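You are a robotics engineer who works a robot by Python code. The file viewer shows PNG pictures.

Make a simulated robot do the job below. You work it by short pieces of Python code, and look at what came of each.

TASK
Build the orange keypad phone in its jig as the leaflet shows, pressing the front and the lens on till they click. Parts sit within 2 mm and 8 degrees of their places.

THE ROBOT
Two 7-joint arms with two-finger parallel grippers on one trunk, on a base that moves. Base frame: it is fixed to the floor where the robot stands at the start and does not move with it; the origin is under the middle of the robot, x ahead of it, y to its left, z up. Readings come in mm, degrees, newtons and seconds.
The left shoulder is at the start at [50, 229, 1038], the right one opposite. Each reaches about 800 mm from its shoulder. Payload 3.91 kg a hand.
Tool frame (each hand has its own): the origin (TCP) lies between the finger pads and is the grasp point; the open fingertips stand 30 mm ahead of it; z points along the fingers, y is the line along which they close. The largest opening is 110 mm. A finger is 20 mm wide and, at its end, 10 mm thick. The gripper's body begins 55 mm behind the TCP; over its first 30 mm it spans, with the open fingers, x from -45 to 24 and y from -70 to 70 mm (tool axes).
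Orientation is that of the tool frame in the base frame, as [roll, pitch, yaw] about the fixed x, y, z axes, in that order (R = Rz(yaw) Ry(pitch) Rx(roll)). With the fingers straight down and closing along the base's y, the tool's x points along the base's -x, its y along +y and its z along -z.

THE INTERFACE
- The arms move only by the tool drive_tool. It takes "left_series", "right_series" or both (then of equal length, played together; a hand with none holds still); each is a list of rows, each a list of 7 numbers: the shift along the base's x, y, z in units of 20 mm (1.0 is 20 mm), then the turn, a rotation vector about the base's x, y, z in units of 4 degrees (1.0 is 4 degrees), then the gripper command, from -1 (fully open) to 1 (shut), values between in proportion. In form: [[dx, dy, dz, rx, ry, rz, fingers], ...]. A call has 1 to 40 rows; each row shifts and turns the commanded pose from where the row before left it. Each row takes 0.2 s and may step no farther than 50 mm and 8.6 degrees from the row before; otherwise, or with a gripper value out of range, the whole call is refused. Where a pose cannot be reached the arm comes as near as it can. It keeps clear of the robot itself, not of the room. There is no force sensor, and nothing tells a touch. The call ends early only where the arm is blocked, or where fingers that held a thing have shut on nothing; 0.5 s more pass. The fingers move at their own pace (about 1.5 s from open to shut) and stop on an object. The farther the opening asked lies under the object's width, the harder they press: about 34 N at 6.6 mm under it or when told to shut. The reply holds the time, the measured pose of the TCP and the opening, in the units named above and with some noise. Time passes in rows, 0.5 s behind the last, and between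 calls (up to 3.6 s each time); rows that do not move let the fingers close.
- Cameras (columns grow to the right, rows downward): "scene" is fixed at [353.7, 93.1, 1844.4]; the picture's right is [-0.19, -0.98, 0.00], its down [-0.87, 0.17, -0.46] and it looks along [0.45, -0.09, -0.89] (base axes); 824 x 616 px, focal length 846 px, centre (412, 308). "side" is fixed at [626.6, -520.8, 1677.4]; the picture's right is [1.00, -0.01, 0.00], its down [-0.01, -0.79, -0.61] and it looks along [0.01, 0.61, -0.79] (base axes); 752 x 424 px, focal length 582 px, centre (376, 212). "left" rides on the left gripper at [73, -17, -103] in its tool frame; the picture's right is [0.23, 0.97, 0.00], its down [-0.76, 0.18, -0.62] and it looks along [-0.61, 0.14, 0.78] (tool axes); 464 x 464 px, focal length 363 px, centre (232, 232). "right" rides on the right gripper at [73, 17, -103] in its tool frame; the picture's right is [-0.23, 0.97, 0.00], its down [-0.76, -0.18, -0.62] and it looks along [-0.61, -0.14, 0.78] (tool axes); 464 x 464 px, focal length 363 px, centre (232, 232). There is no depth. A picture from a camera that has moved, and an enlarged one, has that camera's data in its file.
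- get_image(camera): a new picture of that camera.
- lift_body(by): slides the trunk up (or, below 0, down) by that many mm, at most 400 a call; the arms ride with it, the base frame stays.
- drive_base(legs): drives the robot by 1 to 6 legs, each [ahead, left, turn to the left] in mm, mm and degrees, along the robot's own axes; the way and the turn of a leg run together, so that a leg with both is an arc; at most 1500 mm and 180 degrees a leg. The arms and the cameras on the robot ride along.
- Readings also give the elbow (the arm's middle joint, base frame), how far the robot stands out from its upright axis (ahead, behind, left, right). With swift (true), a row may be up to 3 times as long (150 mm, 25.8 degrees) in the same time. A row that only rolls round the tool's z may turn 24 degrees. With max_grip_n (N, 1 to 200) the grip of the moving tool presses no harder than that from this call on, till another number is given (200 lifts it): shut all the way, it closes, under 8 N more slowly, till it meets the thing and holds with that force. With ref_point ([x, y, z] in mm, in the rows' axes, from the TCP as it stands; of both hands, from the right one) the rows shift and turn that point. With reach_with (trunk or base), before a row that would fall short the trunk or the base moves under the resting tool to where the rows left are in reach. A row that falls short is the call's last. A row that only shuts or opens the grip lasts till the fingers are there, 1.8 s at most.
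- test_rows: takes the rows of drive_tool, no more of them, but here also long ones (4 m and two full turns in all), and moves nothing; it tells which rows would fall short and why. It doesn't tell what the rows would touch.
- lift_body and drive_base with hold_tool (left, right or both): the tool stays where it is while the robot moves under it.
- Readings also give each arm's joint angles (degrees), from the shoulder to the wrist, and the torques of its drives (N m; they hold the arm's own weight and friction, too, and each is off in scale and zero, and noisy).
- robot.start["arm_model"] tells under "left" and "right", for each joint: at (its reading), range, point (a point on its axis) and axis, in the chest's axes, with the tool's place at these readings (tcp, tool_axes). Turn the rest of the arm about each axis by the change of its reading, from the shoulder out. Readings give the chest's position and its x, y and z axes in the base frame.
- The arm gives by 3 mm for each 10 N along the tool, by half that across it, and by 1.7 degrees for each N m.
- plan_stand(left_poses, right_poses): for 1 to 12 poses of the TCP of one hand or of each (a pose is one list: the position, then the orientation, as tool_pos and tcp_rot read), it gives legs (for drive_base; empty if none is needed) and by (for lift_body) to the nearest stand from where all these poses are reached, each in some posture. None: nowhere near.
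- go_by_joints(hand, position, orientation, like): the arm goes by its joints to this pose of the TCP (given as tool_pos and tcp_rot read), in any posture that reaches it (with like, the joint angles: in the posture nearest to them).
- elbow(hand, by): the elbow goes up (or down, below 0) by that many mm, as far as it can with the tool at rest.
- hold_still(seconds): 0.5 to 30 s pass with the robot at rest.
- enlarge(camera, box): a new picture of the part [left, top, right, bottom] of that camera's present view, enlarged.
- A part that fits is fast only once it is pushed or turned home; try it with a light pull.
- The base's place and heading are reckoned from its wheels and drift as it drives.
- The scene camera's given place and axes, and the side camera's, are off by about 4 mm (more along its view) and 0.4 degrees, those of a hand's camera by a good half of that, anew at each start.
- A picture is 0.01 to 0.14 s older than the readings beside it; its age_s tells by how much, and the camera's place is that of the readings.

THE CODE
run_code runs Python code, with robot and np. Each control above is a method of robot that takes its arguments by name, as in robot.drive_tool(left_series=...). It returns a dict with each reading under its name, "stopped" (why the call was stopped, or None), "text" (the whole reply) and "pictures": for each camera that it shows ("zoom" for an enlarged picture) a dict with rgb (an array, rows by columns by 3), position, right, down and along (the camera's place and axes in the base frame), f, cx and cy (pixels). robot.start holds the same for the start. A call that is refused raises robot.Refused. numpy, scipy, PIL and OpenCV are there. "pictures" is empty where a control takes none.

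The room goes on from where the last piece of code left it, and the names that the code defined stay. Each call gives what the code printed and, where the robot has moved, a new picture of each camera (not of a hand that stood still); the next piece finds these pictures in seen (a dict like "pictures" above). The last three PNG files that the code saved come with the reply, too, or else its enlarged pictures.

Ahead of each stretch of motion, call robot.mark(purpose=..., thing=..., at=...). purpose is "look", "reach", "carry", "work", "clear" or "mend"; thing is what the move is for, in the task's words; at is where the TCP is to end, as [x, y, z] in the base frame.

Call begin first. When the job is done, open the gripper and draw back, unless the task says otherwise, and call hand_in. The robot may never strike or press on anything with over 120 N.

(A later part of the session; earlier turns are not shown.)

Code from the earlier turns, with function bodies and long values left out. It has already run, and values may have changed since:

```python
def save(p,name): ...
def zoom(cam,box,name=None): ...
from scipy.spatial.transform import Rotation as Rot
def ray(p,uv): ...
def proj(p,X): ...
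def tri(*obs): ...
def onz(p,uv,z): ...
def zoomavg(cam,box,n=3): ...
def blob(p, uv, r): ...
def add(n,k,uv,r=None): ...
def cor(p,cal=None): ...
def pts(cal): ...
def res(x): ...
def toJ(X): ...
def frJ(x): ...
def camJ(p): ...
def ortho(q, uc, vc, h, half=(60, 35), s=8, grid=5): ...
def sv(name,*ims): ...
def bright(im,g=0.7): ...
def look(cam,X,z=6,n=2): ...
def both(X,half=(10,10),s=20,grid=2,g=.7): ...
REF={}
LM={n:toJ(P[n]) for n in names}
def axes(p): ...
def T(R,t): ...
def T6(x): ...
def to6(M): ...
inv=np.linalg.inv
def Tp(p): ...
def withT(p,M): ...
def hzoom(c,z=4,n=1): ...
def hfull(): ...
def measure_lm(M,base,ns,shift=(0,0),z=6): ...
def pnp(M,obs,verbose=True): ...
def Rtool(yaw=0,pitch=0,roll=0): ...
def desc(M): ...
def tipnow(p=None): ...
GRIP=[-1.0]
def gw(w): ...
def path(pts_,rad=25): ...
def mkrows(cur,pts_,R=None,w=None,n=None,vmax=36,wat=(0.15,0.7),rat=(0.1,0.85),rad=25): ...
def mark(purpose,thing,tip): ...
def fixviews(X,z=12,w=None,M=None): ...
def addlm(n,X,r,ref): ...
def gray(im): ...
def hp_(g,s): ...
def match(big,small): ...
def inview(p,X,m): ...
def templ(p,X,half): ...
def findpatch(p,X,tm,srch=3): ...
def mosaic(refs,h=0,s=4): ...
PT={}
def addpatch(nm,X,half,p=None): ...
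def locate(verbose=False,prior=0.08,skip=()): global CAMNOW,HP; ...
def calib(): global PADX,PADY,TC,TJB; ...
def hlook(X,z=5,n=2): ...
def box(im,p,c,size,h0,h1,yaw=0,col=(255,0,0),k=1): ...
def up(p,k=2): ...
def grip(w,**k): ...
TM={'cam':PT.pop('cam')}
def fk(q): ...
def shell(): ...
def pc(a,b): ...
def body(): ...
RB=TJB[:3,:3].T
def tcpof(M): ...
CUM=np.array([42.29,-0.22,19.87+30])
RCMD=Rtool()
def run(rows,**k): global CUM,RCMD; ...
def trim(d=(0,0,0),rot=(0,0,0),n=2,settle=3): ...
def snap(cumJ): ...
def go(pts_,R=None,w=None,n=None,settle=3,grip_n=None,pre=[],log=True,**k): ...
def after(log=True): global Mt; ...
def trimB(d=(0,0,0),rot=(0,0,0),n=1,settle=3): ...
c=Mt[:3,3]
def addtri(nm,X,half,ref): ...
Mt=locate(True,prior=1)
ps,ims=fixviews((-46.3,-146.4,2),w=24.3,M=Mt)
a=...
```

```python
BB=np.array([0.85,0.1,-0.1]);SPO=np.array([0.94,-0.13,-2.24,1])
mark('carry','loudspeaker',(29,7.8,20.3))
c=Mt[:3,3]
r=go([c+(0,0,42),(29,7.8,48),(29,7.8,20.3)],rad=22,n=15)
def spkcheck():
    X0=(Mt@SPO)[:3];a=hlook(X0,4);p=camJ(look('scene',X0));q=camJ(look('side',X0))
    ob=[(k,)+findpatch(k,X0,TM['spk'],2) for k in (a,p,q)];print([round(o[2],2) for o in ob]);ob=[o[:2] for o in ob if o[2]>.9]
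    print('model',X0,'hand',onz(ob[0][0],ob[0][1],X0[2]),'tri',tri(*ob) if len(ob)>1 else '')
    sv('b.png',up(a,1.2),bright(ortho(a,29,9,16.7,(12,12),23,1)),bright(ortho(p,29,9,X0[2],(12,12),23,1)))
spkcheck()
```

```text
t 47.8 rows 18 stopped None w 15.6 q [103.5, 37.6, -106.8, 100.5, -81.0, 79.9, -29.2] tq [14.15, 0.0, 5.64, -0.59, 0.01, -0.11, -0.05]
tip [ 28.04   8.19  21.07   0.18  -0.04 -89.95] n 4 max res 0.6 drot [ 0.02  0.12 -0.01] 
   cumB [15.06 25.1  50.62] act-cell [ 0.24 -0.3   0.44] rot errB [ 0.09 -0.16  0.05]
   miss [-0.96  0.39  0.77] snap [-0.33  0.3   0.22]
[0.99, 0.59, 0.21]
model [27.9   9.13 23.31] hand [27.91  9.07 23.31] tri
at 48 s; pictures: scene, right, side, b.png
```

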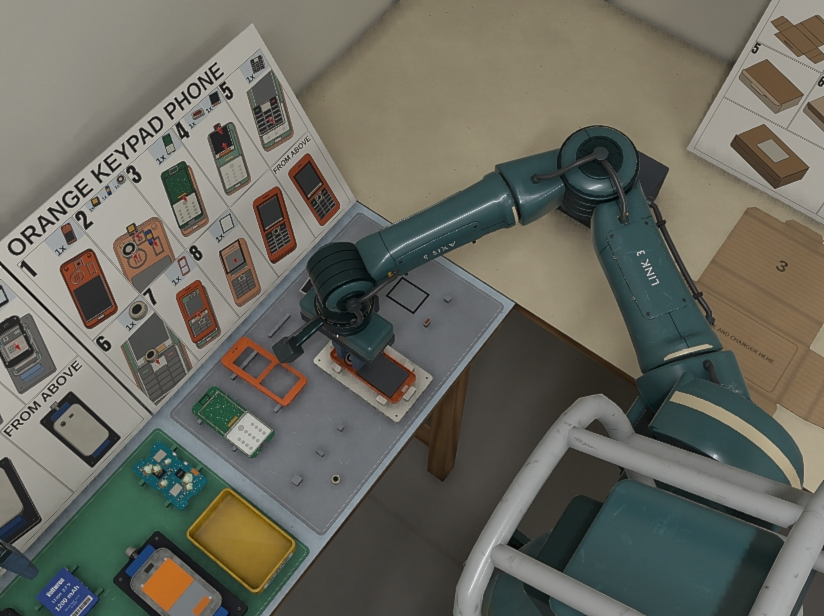

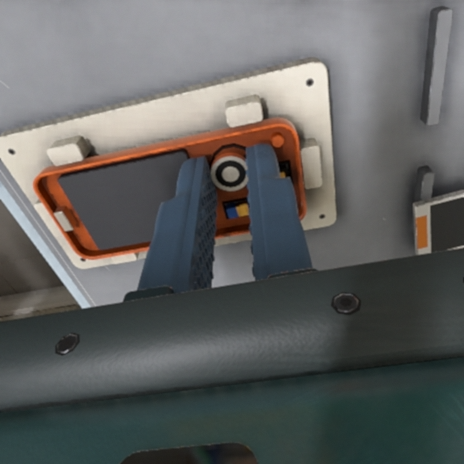

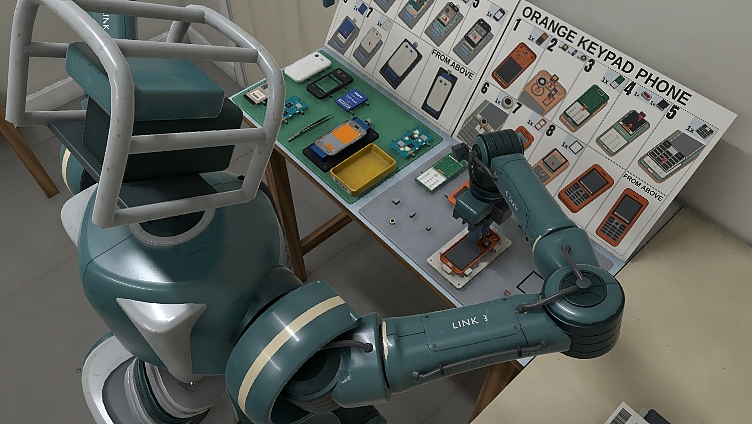

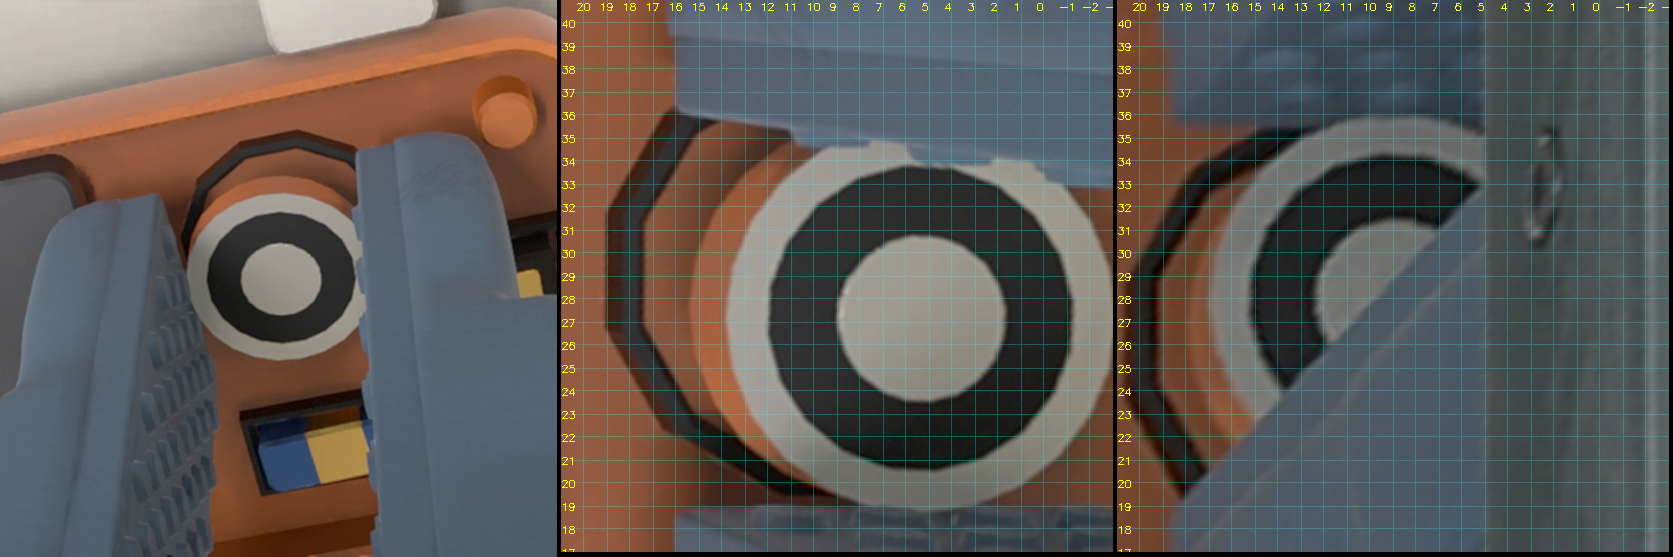

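```python
trimB((1,1,-1),(-0.5,0,0),n=2);spkcheck()
```

```text
t 48.9 rows 5 stopped None w 15.6 q [103.3, 37.2, -106.9, 99.7, -80.8, 80.2, -29.5] tq [13.53, -0.28, 5.66, -0.33, -0.04, -0.11, -0.07]
tip [ 29.39   8.07  20.02  -0.22  -0.39 -89.95] n 4 max res 1.0 drot [ 0.04  0.1  -0.01] 
   cumB [16.06 26.1  49.62] act-cell [ 0.35 -0.21  0.39] rot errB [ 0.06 -0.09  0.05]
[0.99, 0.59, 0.19]
model [29.27  9.02 22.25] hand [29.28  8.97 22.25] tri
at 49 s; pictures: scene, side, b.png
```

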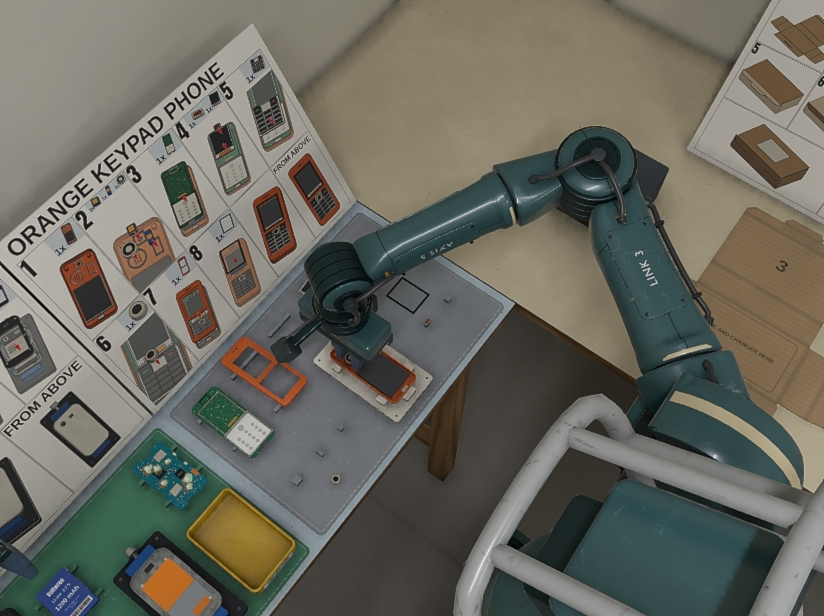

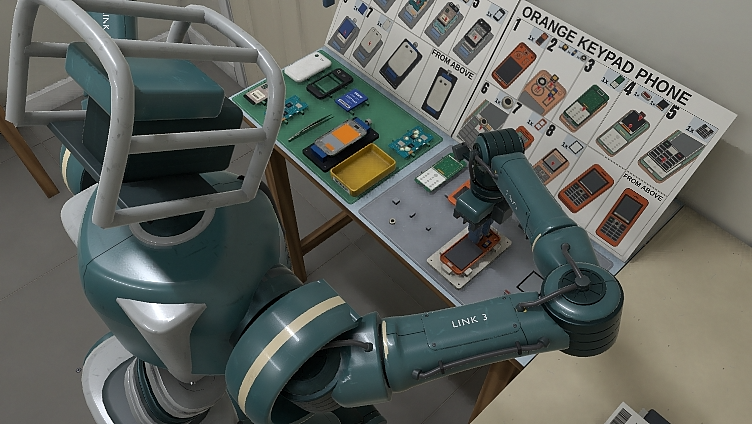

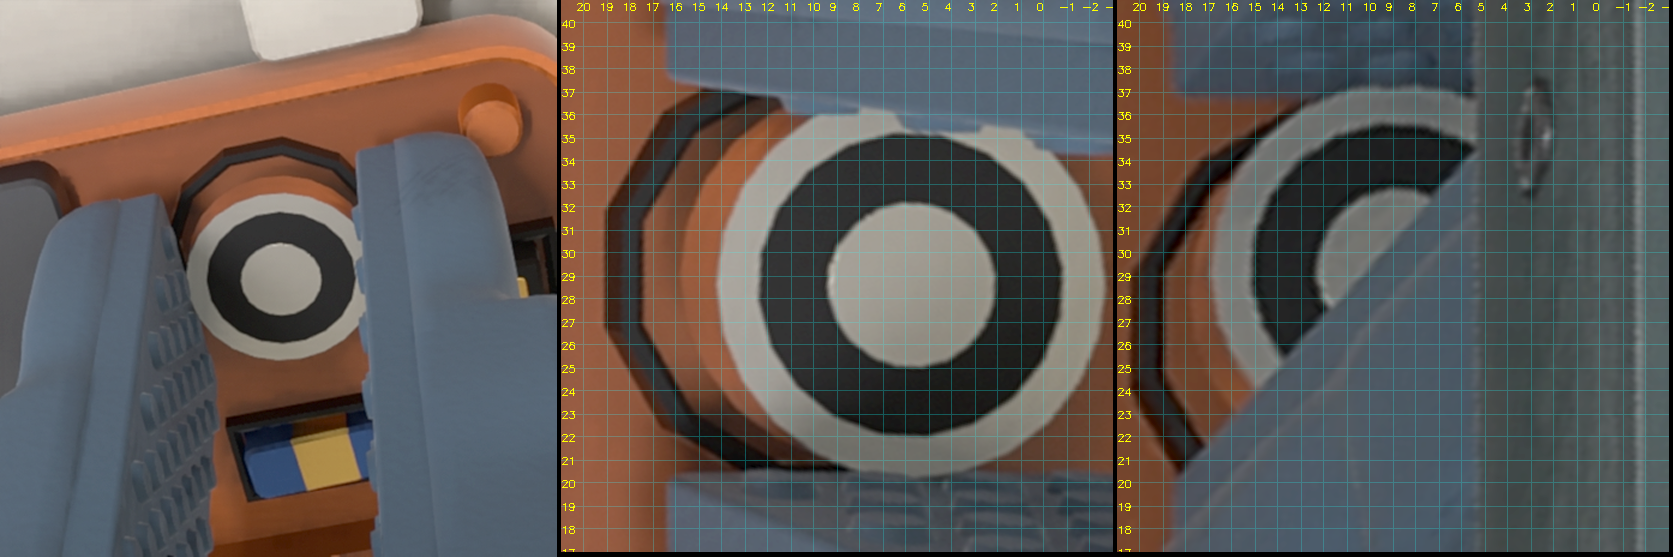

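```python
trimB((0,-1,0),(1.0,0,0),n=2);spkcheck()
```

```text
t 50.0 rows 5 stopped None w 15.6 q [103.8, 37.6, -107.7, 100.5, -81.0, 79.0, -29.4] tq [13.41, -1.04, 5.45, -0.54, -0.04, -0.07, -0.08]
tip [ 29.     7.5   19.79   0.4    0.16 -89.91] n 4 max res 0.4 drot [0.02 0.02 0.03] 
   cumB [16.06 25.1  49.62] act-cell [ 0.39 -0.33  0.17] rot errB [-0.11 -0.19  0.08]
[0.99, 0.59, 0.19]
model [28.85  8.44 22.03] hand [28.86  8.38 22.03] tri
at 50 s; pictures: scene, side, b.png
```

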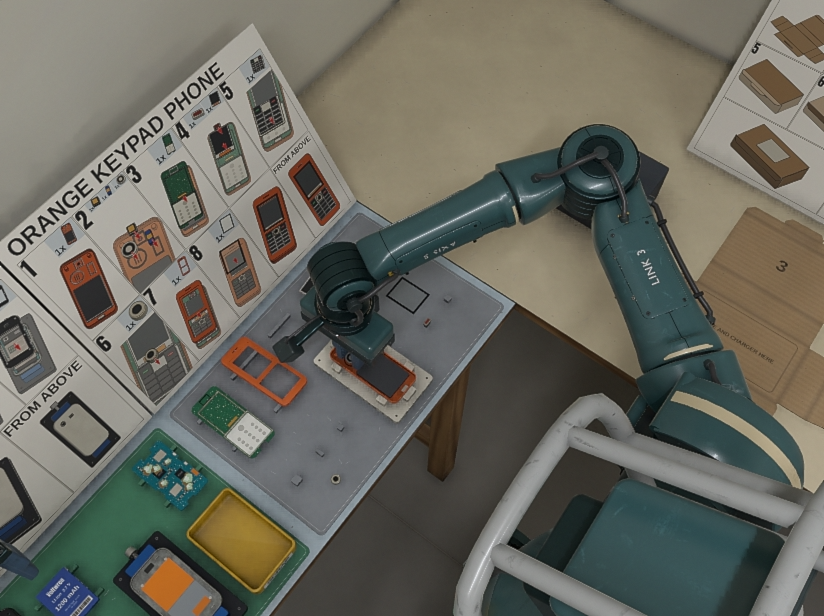

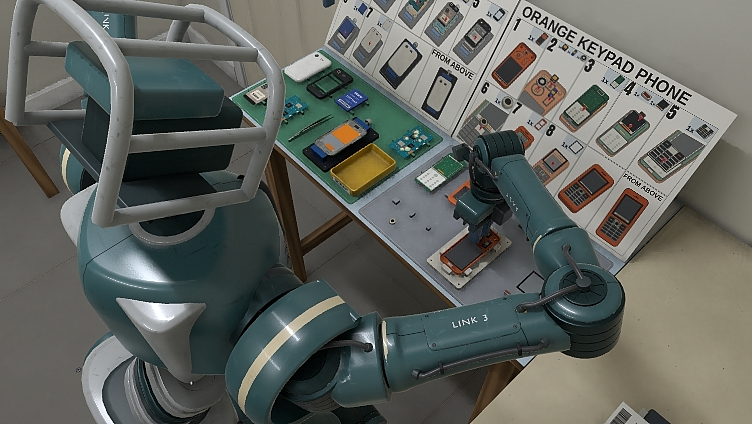

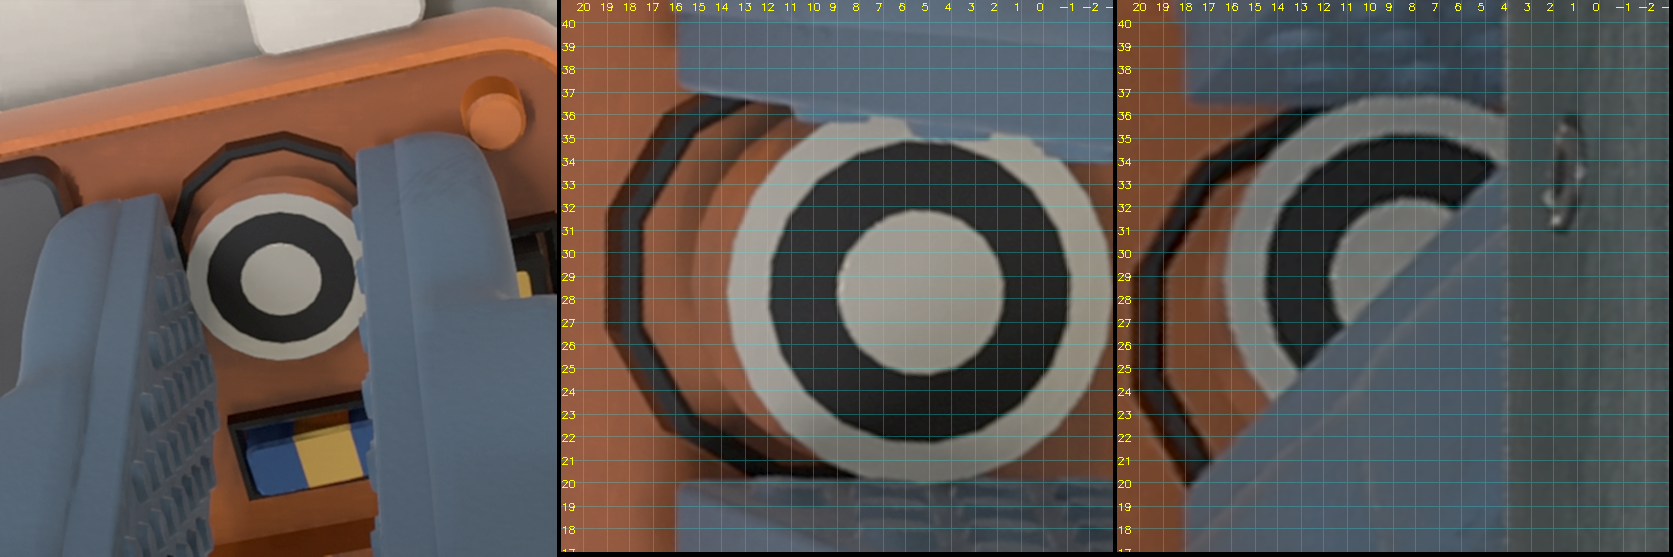

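```python
trimB((0,0,1),(0.5,0.5,0),n=2);spkcheck()
e=(Mt@SPO)[:2]-(0,0.08)-(28.87,8.8);print(e)
if np.linalg.norm(e)<0.3:
    mark('clear','loudspeaker',Mt[:3,3]);grip(22);after()
    a=hlook((29,9,18),4);p=camJ(look('scene',(29,9,18)));sv('a.png',up(a,1.2),bright(ortho(a,29,9,18.4,(12,12),23,1)),bright(ortho(p,29,9,18.4,(12,12),23,1)))
```

```text
t 51.1 rows 5 stopped None w 15.6 q [103.8, 38.1, -107.4, 100.8, -80.8, 78.6, -29.5] tq [13.69, -1.09, 5.46, -0.6, -0.04, -0.14, -0.1]
tip [ 28.43   8.06  20.72   0.43   0.82 -89.93] n 4 max res 0.6 drot [ 0.02  0.13 -0.01] 
   cumB [16.06 25.1  50.62] act-cell [-0.19 -0.56  0.09] rot errB [-0.1  -0.27  0.06]
[0.99, 0.61, 0.2]
model [28.28  8.97 22.97] hand [28.29  8.91 22.97] tri 
[-0.59  0.09]
at 51 s; pictures: scene, side, b.png
```

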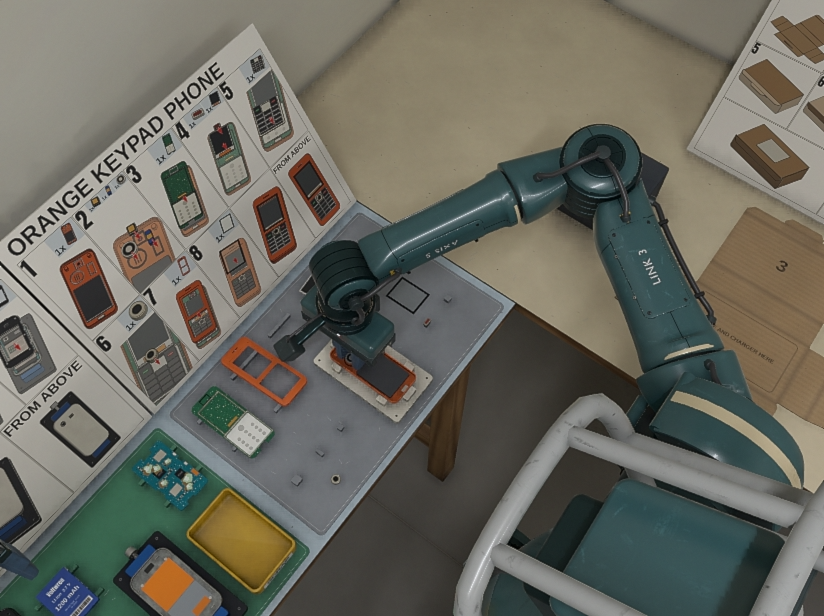

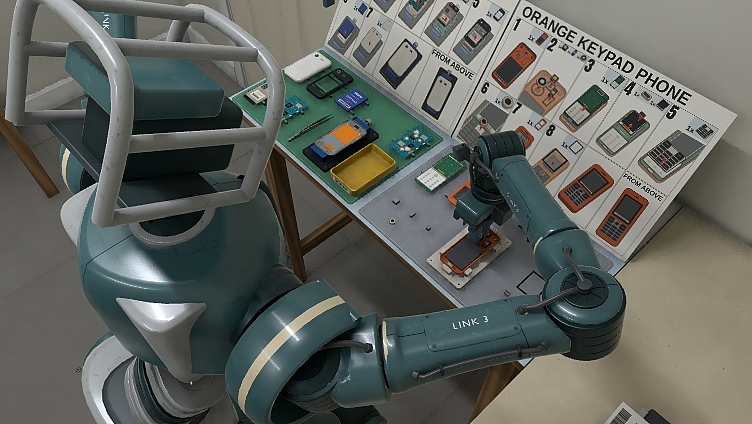

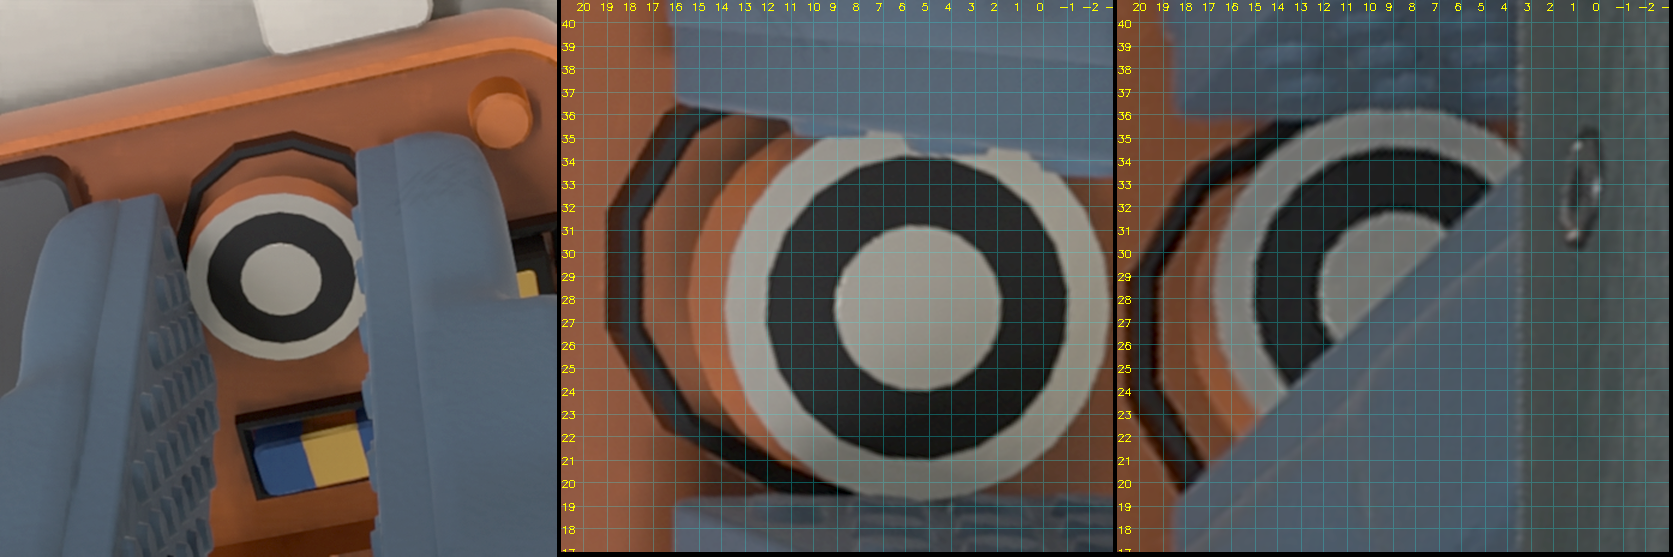

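```python
trimB((0,1,0),(-2,-0.5,0),n=3);spkcheck()
e=(Mt@SPO)[:2]-(0,0.08)-(28.87,8.8);print(e)
if np.linalg.norm(e)<0.38:
    mark('clear','loudspeaker',Mt[:3,3]);grip(22);after()
    a=hlook((29,9,18),4);p=camJ(look('scene',(29,9,18)));sv('a.png',up(a,1.2),bright(ortho(a,29,9,18.4,(12,12),23,1)),bright(ortho(p,29,9,18.4,(12,12),23,1)))
```

```text
t 52.4 rows 6 stopped None w 15.6 q [103.9, 36.8, -107.7, 99.5, -80.3, 80.2, -29.5] tq [13.87, 0.15, 5.55, -0.17, -0.07, -0.09, -0.07]
tip [ 28.68   7.54  20.53  -0.48  -0.81 -89.95] n 4 max res 0.6 drot [ 0.04  0.01 -0.03] 
   cumB [16.06 26.1  50.62] act-cell [ 0.13 -0.82 -0.1 ] rot errB [ 0.07 -0.19  0.06]
[0.99, 0.61, 0.19]
model [28.57  8.51 22.75] hand [28.58  8.45 22.75] tri 
[-0.3  -0.37]
at 52 s; pictures: scene, side, b.png
```

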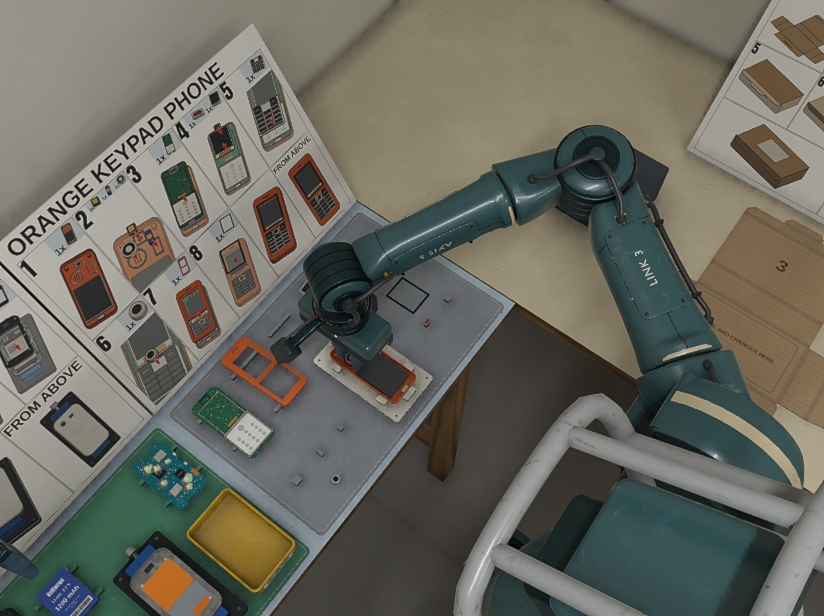

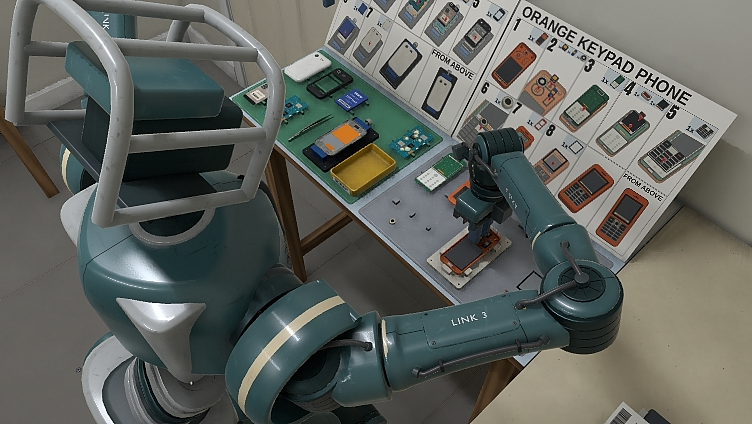

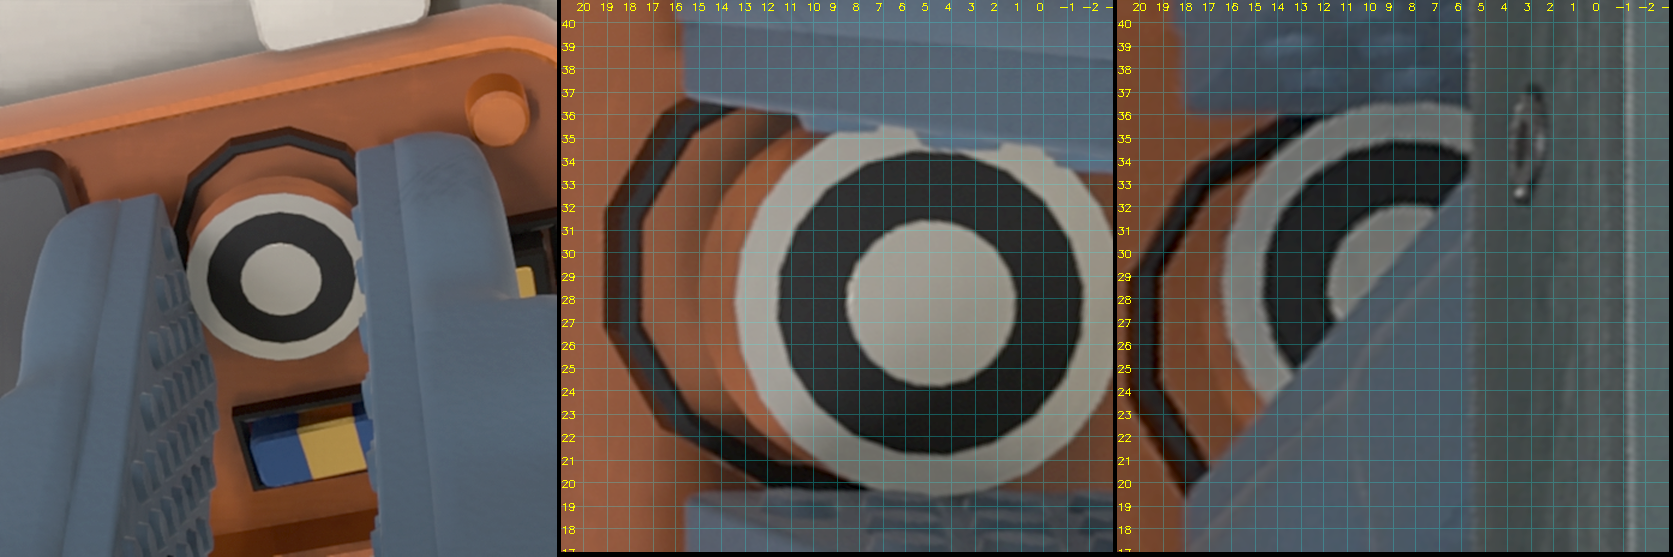

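```python
trimB((0,0,0),(0.5,0,0),n=1);spkcheck()
e=(Mt@SPO)[:2]-(0,0.08)-(28.87,8.8);print(e)
if np.linalg.norm(e)<0.40:
    mark('clear','loudspeaker',Mt[:3,3]);grip(22);after()
    a=hlook((29,9,18),4);p=camJ(look('scene',(29,9,18)));sv('a.png',up(a,1.2),bright(ortho(a,29,9,18.4,(12,12),23,1)),bright(ortho(p,29,9,18.4,(12,12),23,1)))
```

```text
t 53.3 rows 4 stopped None w 15.6 q [103.9, 37.1, -107.6, 100.0, -80.7, 79.7, -29.4] tq [13.87, -0.79, 5.55, -0.62, -0.03, -0.1, -0.07]
tip [ 28.69   7.52  20.56  -0.08  -0.51 -89.94] n 4 max res 0.9 drot [ 0.03  0.13 -0.03] 
   cumB [16.06 26.1  50.62] act-cell [ 0.1  -1.09 -0.06] rot errB [ 0.07 -0.28  0.06]
[0.99, 0.61, 0.21]
model [28.57  8.48 22.8 ] hand [28.57  8.42 22.8 ] tri 
[-0.3 -0.4]
at 53 s; pictures: scene, side, b.png
```

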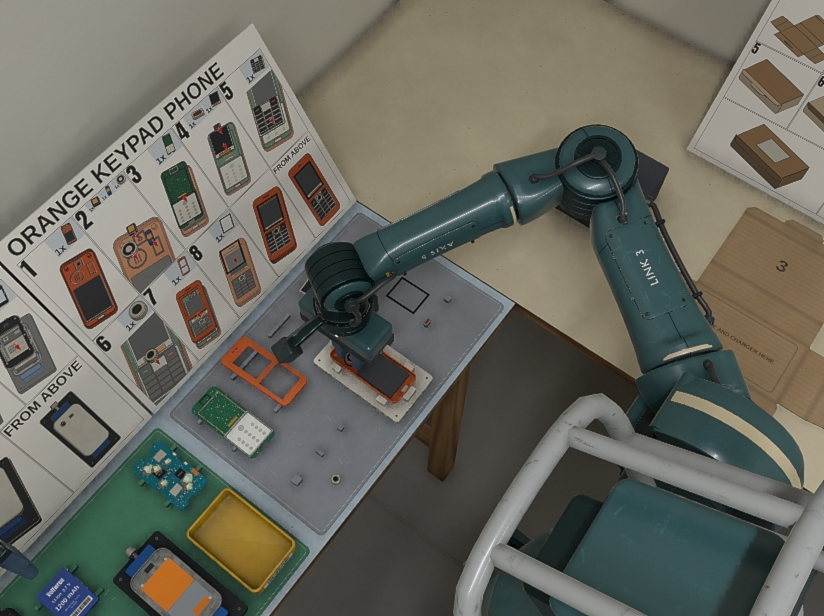

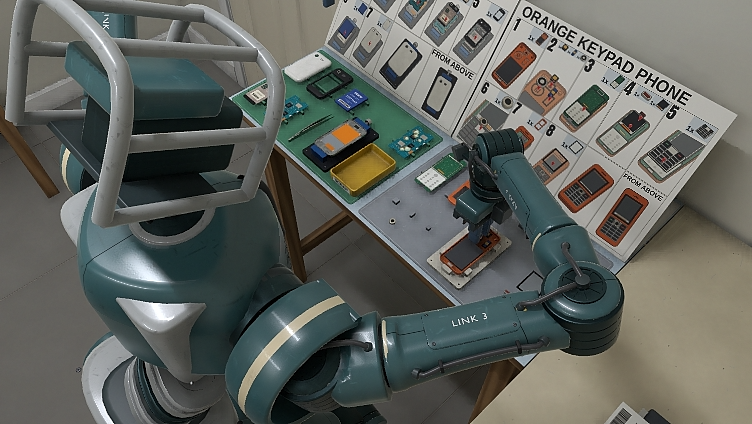

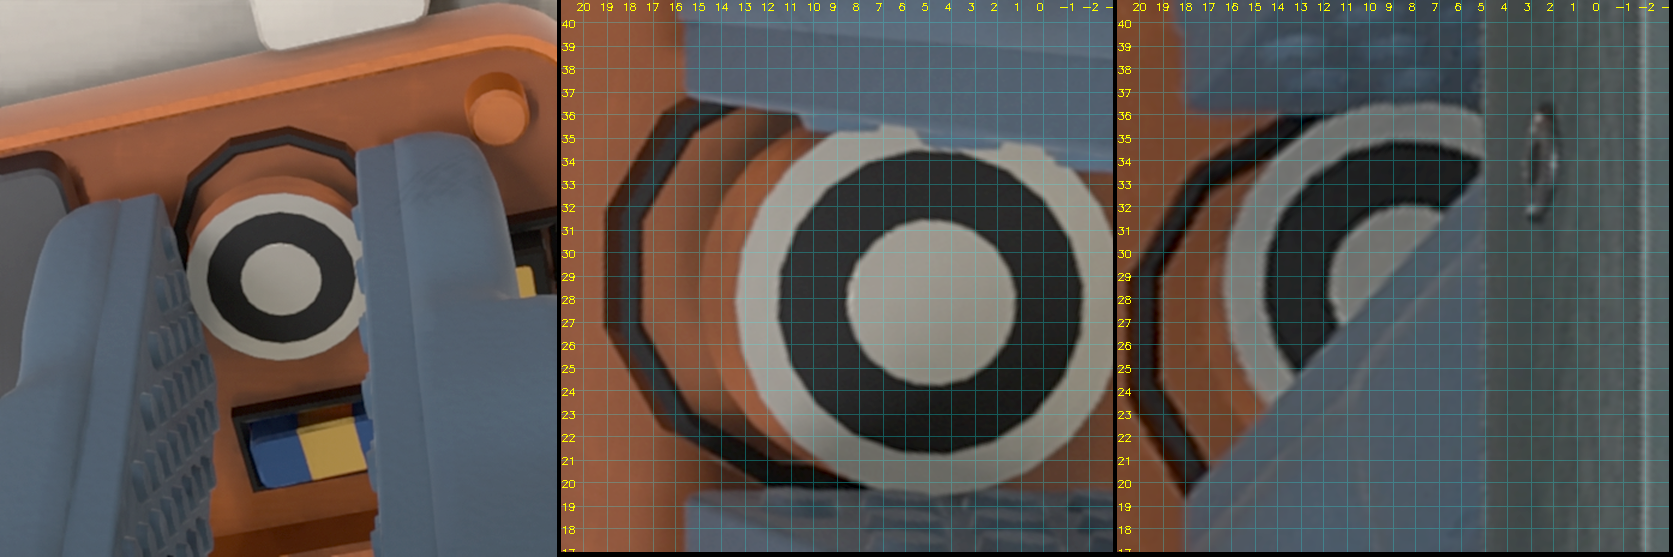

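```python
def rowB(d):return list(np.array(d,float)/20)+[0,0,0,GRIP[0]]
run([rowB((0,-2.2,0)),rowB((0,2.7,0))]+[rowB((0,0,0))]*3);after();spkcheck()
e=(Mt@SPO)[:2]-(0,0.08)-(28.87,8.8);print(e)
if np.linalg.norm(e)<0.40:
    mark('clear','loudspeaker',Mt[:3,3]);grip(22);after()
    a=hlook((29,9,18),4);p=camJ(look('scene',(29,9,18)));sv('a.png',up(a,1.2),bright(ortho(a,29,9,18.4,(12,12),23,1)),bright(ortho(p,29,9,18.4,(12,12),23,1)))
```

```text
t 54.4 rows 5 stopped None w 15.6 q [103.9, 37.0, -107.5, 99.8, -80.5, 79.9, -29.5] tq [13.72, -0.38, 5.41, -0.3, -0.08, -0.16, -0.04]
tip [ 29.52   8.07  21.7   -0.08  -0.49 -89.95] n 4 max res 0.7 drot [ 0.03  0.08 -0.03] 
   cumB [16.06 26.6  50.62] act-cell [ 0.36 -0.14  1.08] rot errB [ 0.09 -0.27  0.06]
[0.99, 0.61, 0.2]
model [29.39  9.03 23.93] hand [29.4   8.97 23.93] tri 
[0.52 0.15]
at 54 s; pictures: scene, side, b.png
```

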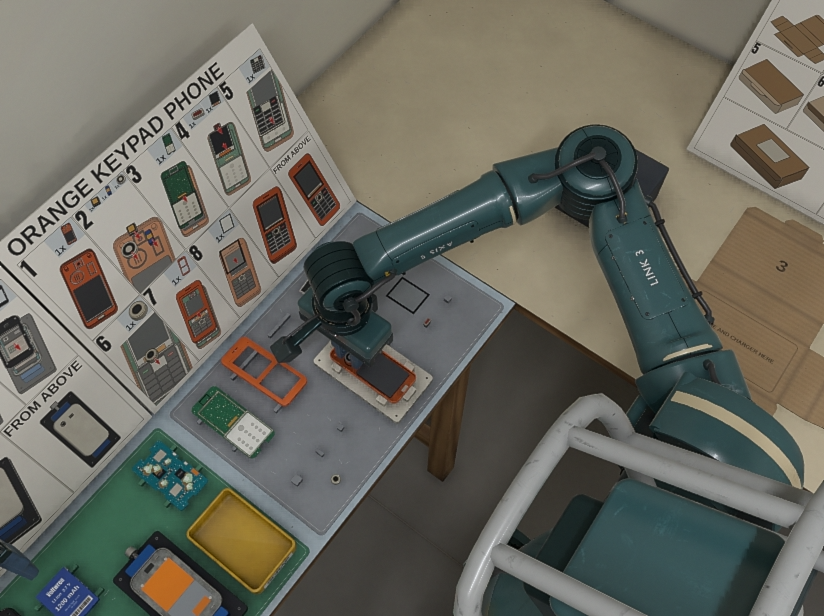

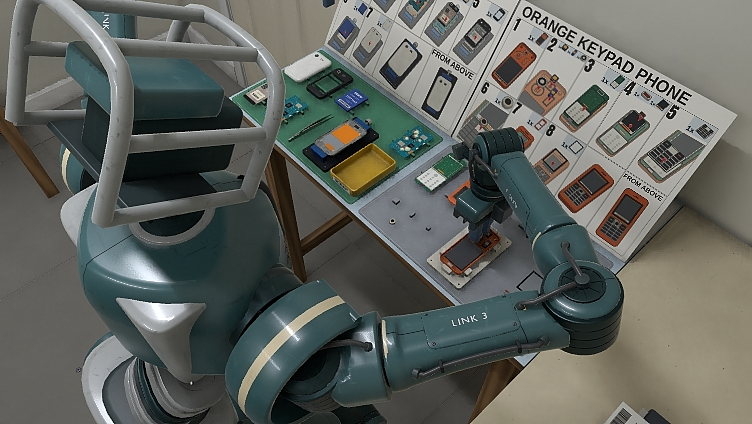

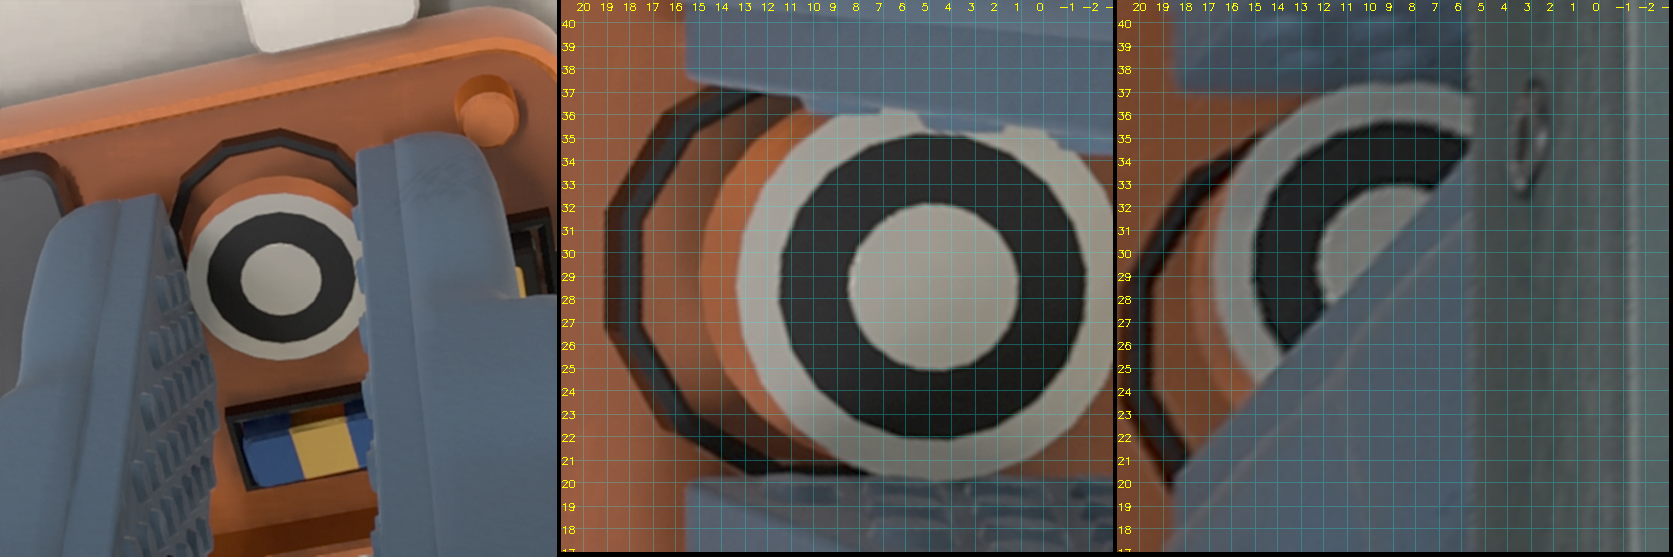

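```python
trimB((-0.04,-0.25,-0.35),(-0.5,0.5,0),n=1);spkcheck()
e=(Mt@SPO)[:2]-(0,0.08)-(28.87,8.8);print(e)
if np.linalg.norm(e)<0.42:
    mark('clear','loudspeaker',Mt[:3,3]);grip(22);after()
    a=hlook((29,9,18),4);p=camJ(look('scene',(29,9,18)));sv('a.png',up(a,1.2),bright(ortho(a,29,9,18.4,(12,12),23,1)),bright(ortho(p,29,9,18.4,(12,12),23,1)))
```

```text
t 55.3 rows 4 stopped None w 15.6 q [103.7, 36.8, -107.4, 99.1, -80.0, 80.1, -30.0] tq [14.14, -0.56, 5.52, -0.1, -0.05, -0.12, -0.08]
tip [ 29.41   8.18  20.6   -0.75  -0.35 -89.93] n 4 max res 0.5 drot [ 0.02  0.04 -0.04] 
   cumB [16.02 26.35 50.27] act-cell [ 0.51  0.06 -0.03] rot errB [ 0.24 -0.17  0.08]
[0.99, 0.57, 0.18]
model [29.31  9.14 22.83] hand [29.32  9.08 22.83] tri 
[0.44 0.26]
at 55 s; pictures: scene, side, b.png
```

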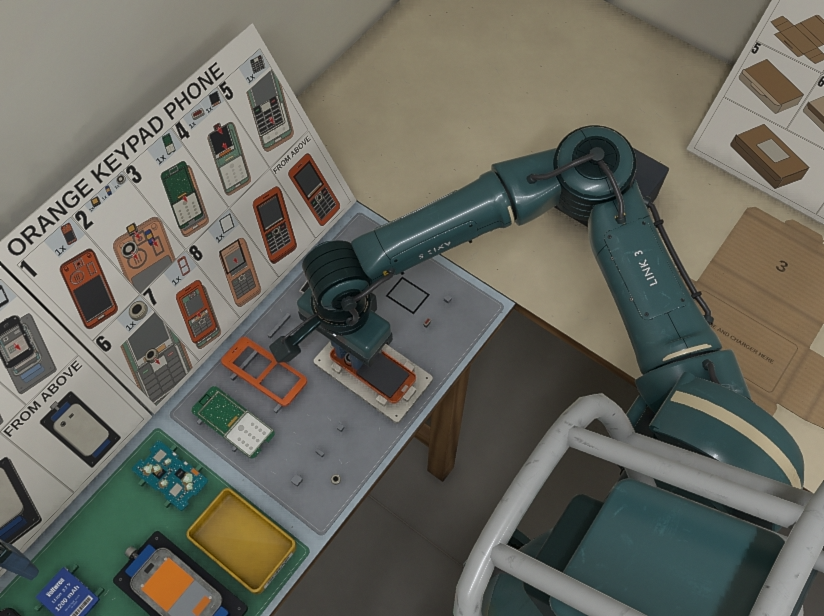

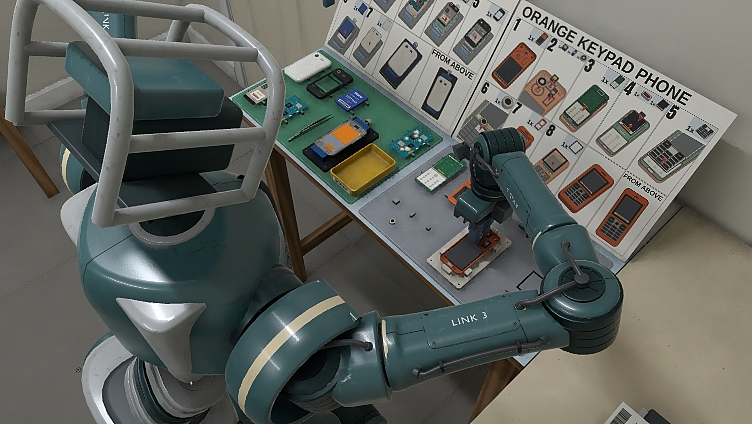

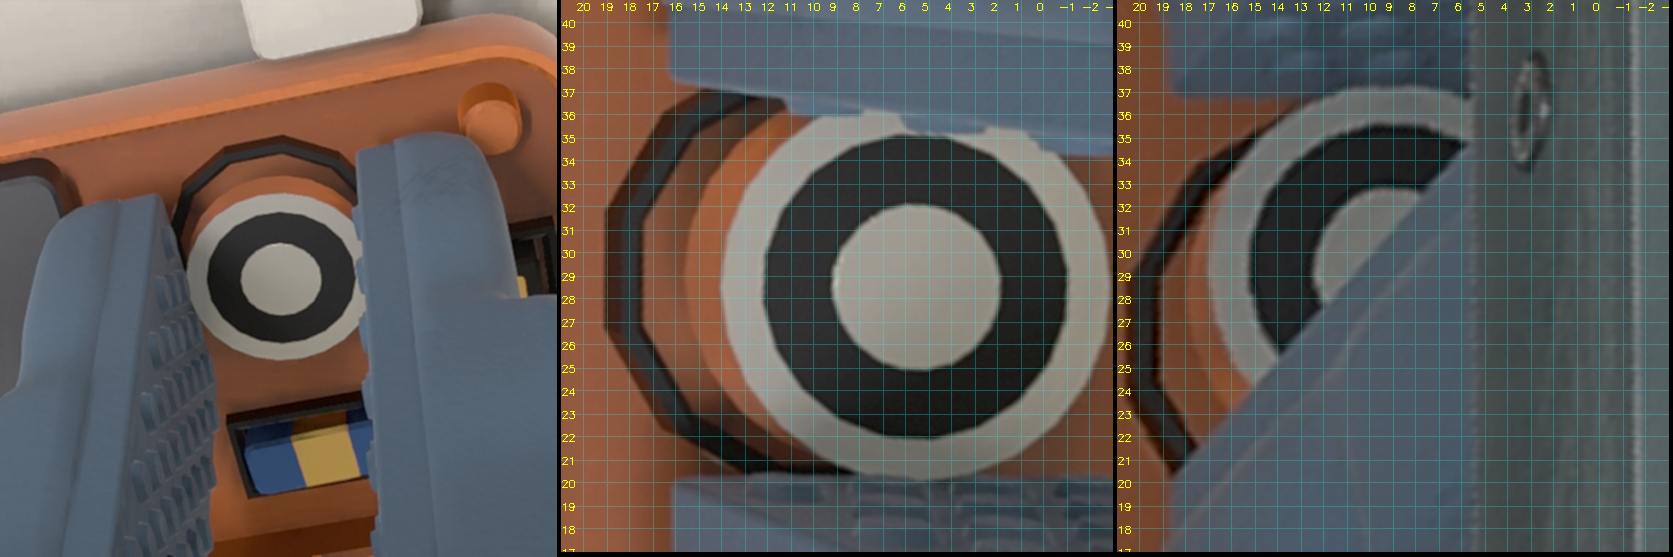

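```python
mark('clear','loudspeaker',Mt[:3,3]);grip(22);after()
a=hlook((29,9,18),4);p=camJ(look('scene',(29,9,18)));sv('a.png',up(a,1.2),bright(ortho(a,29,9,18.4,(12,12),23,1)),bright(ortho(p,29,9,18.4,(12,12),23,1)))
```

```text
t 56.1 rows 1 stopped None w 22.3 q [103.7, 37.0, -107.5, 99.3, -80.0, 80.1, -29.9] tq [14.02, -0.82, 5.53, -0.55, -0.05, -0.1, -0.07]
tip [ 28.61   7.54  20.53  -0.79  -0.4  -89.94] n 4 max res 0.8 drot [0.03 0.08 0.02] 
   cumB [16.02 26.35 50.27] act-cell [ 0.35 -0.92 -0.1 ] rot errB [ 0.17 -0.18  0.06]
at 56 s; pictures: scene, right, side, a.png
```

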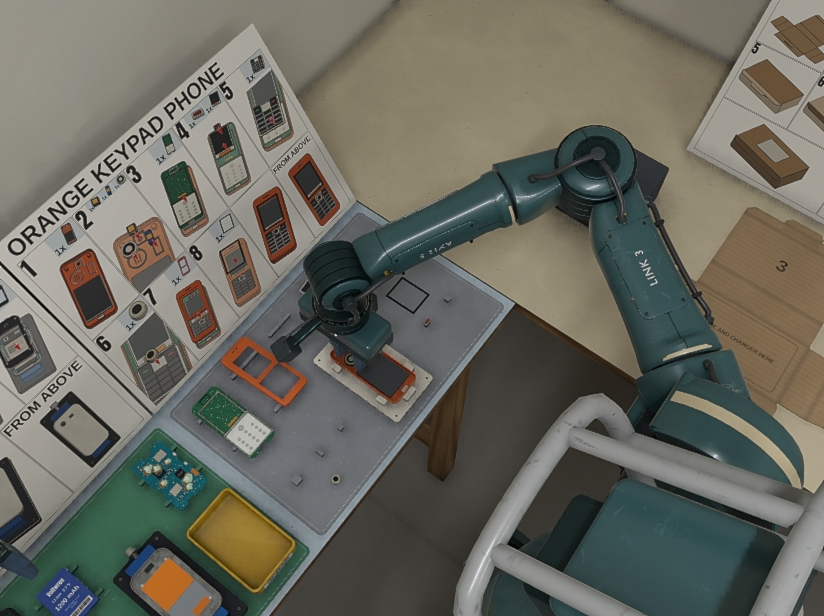

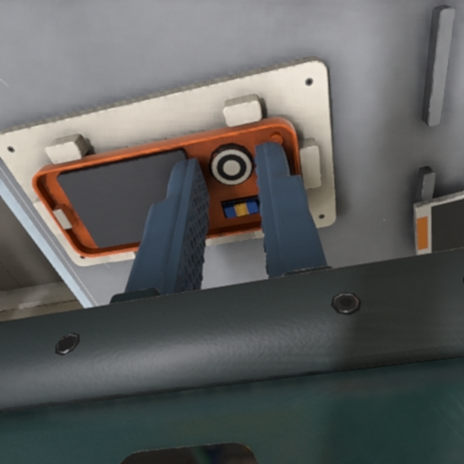

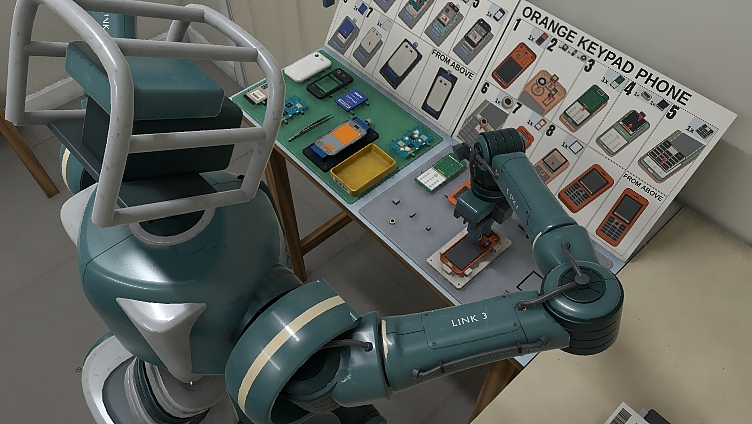

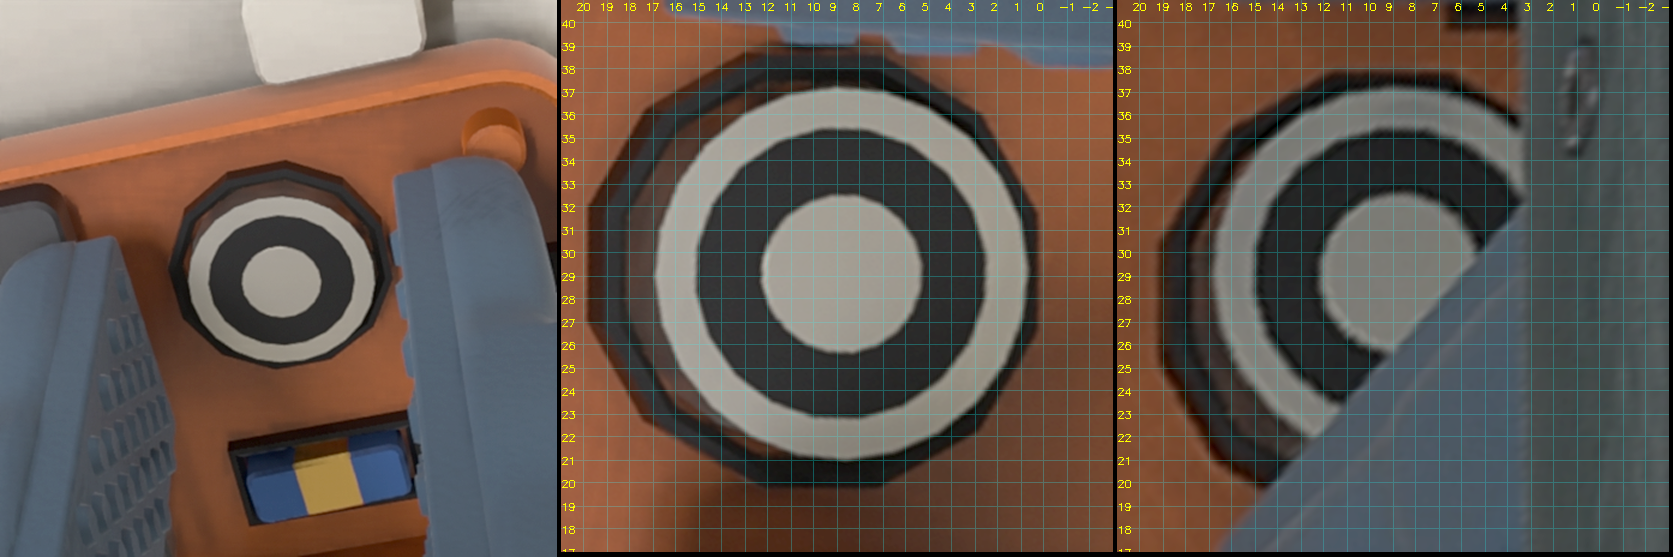

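```python
BIAS=np.array([0.4,-0.2,0.3])
def go(pts_,R=None,w=None,n=None,settle=3,grip_n=None,pre=[],log=True,**k):
    R=RCMD if R is None else R
    off=R@[0,0,-30]-BIAS
    g0=GRIP[0]
    if pre:GRIP[0]=pre[-1][6]
    rows=pre+mkrows(T(RCMD,CUM),[np.array(p,float)+off for p in pts_],R,w,n,**k);GRIP[0]=g0
    rows+=[[0]*6+[rows[-1][6]]]*settle
    r=run(rows,**({'max_grip_n':grip_n} if grip_n else {}));after(log)
    print('   miss',Mt[:3,3]-pts_[-1]);return r
def after(log=True):
    global Mt
    Mt=locate();ct=CUM+RCMD@[0,0,30]
    print('   tipB',RB@Mt[:3,3],'cmdB',RB@ct,'errJ',Mt[:3,3]-ct,'rot errJ',np.degrees(Rot.from_matrix(Mt[:3,:3]@RCMD.T).as_rotvec()))
mark('reach','circuit board',(99,166.4,7))
c=Mt[:3,3]
r=go([c+(0,0,28),(98.95,166.4,45),(98.95,166.4,7.0)],Rtool(),w=56,n=20,rat=(0.06,0.92),rad=22,wat=(.25,.65))
shell()
ps,ims=fixviews((99,166.4,8),z=8);a=hlook((80,166.4,8),2);sv('a.png',up(a,1.5),ims[1]);b=hlook((46,160,8),6);sv('b.png',bright(ortho(b,46,158,7.9,(6,14),30,1)),bright(ortho(REF['pcb'][1],46,158,7.9,(6,14),30,1)))
sv('c.png',*both((30,0,18.6),(28,27),12,5))
```

```text
t 60.8 rows 23 stopped None w 56.4 q [94.6, 5.6, -99.8, 64.1, -81.8, 83.6, -121.7] tq [16.58, 0.3, 4.8, -0.29, -0.02, -0.07, -0.07]
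tip [ 97.66 166.53   7.86   0.11  -0.03  -0.25] n 3 max res 0.5 drot [ 0.01  0.02 -0.03] 
   tipB [-38.74 189.12   7.84] cmdB [-38.12 189.78   6.68] errJ [-0.89 -0.07  1.16] rot errJ [ 0.11 -0.03 -0.25]
   miss [-1.29  0.13  0.86]
   batL [-0.09 -0.06] 0.99   batR [-0.3  -0.09] 0.99   batBL [-0.05  0.3 ] 0.99   batBR [-0.31  0.28] 0.98   usb [-0.17  0.37] 0.97
at 61 s; pictures: scene, right, side, a.png, b.png, c.png
```

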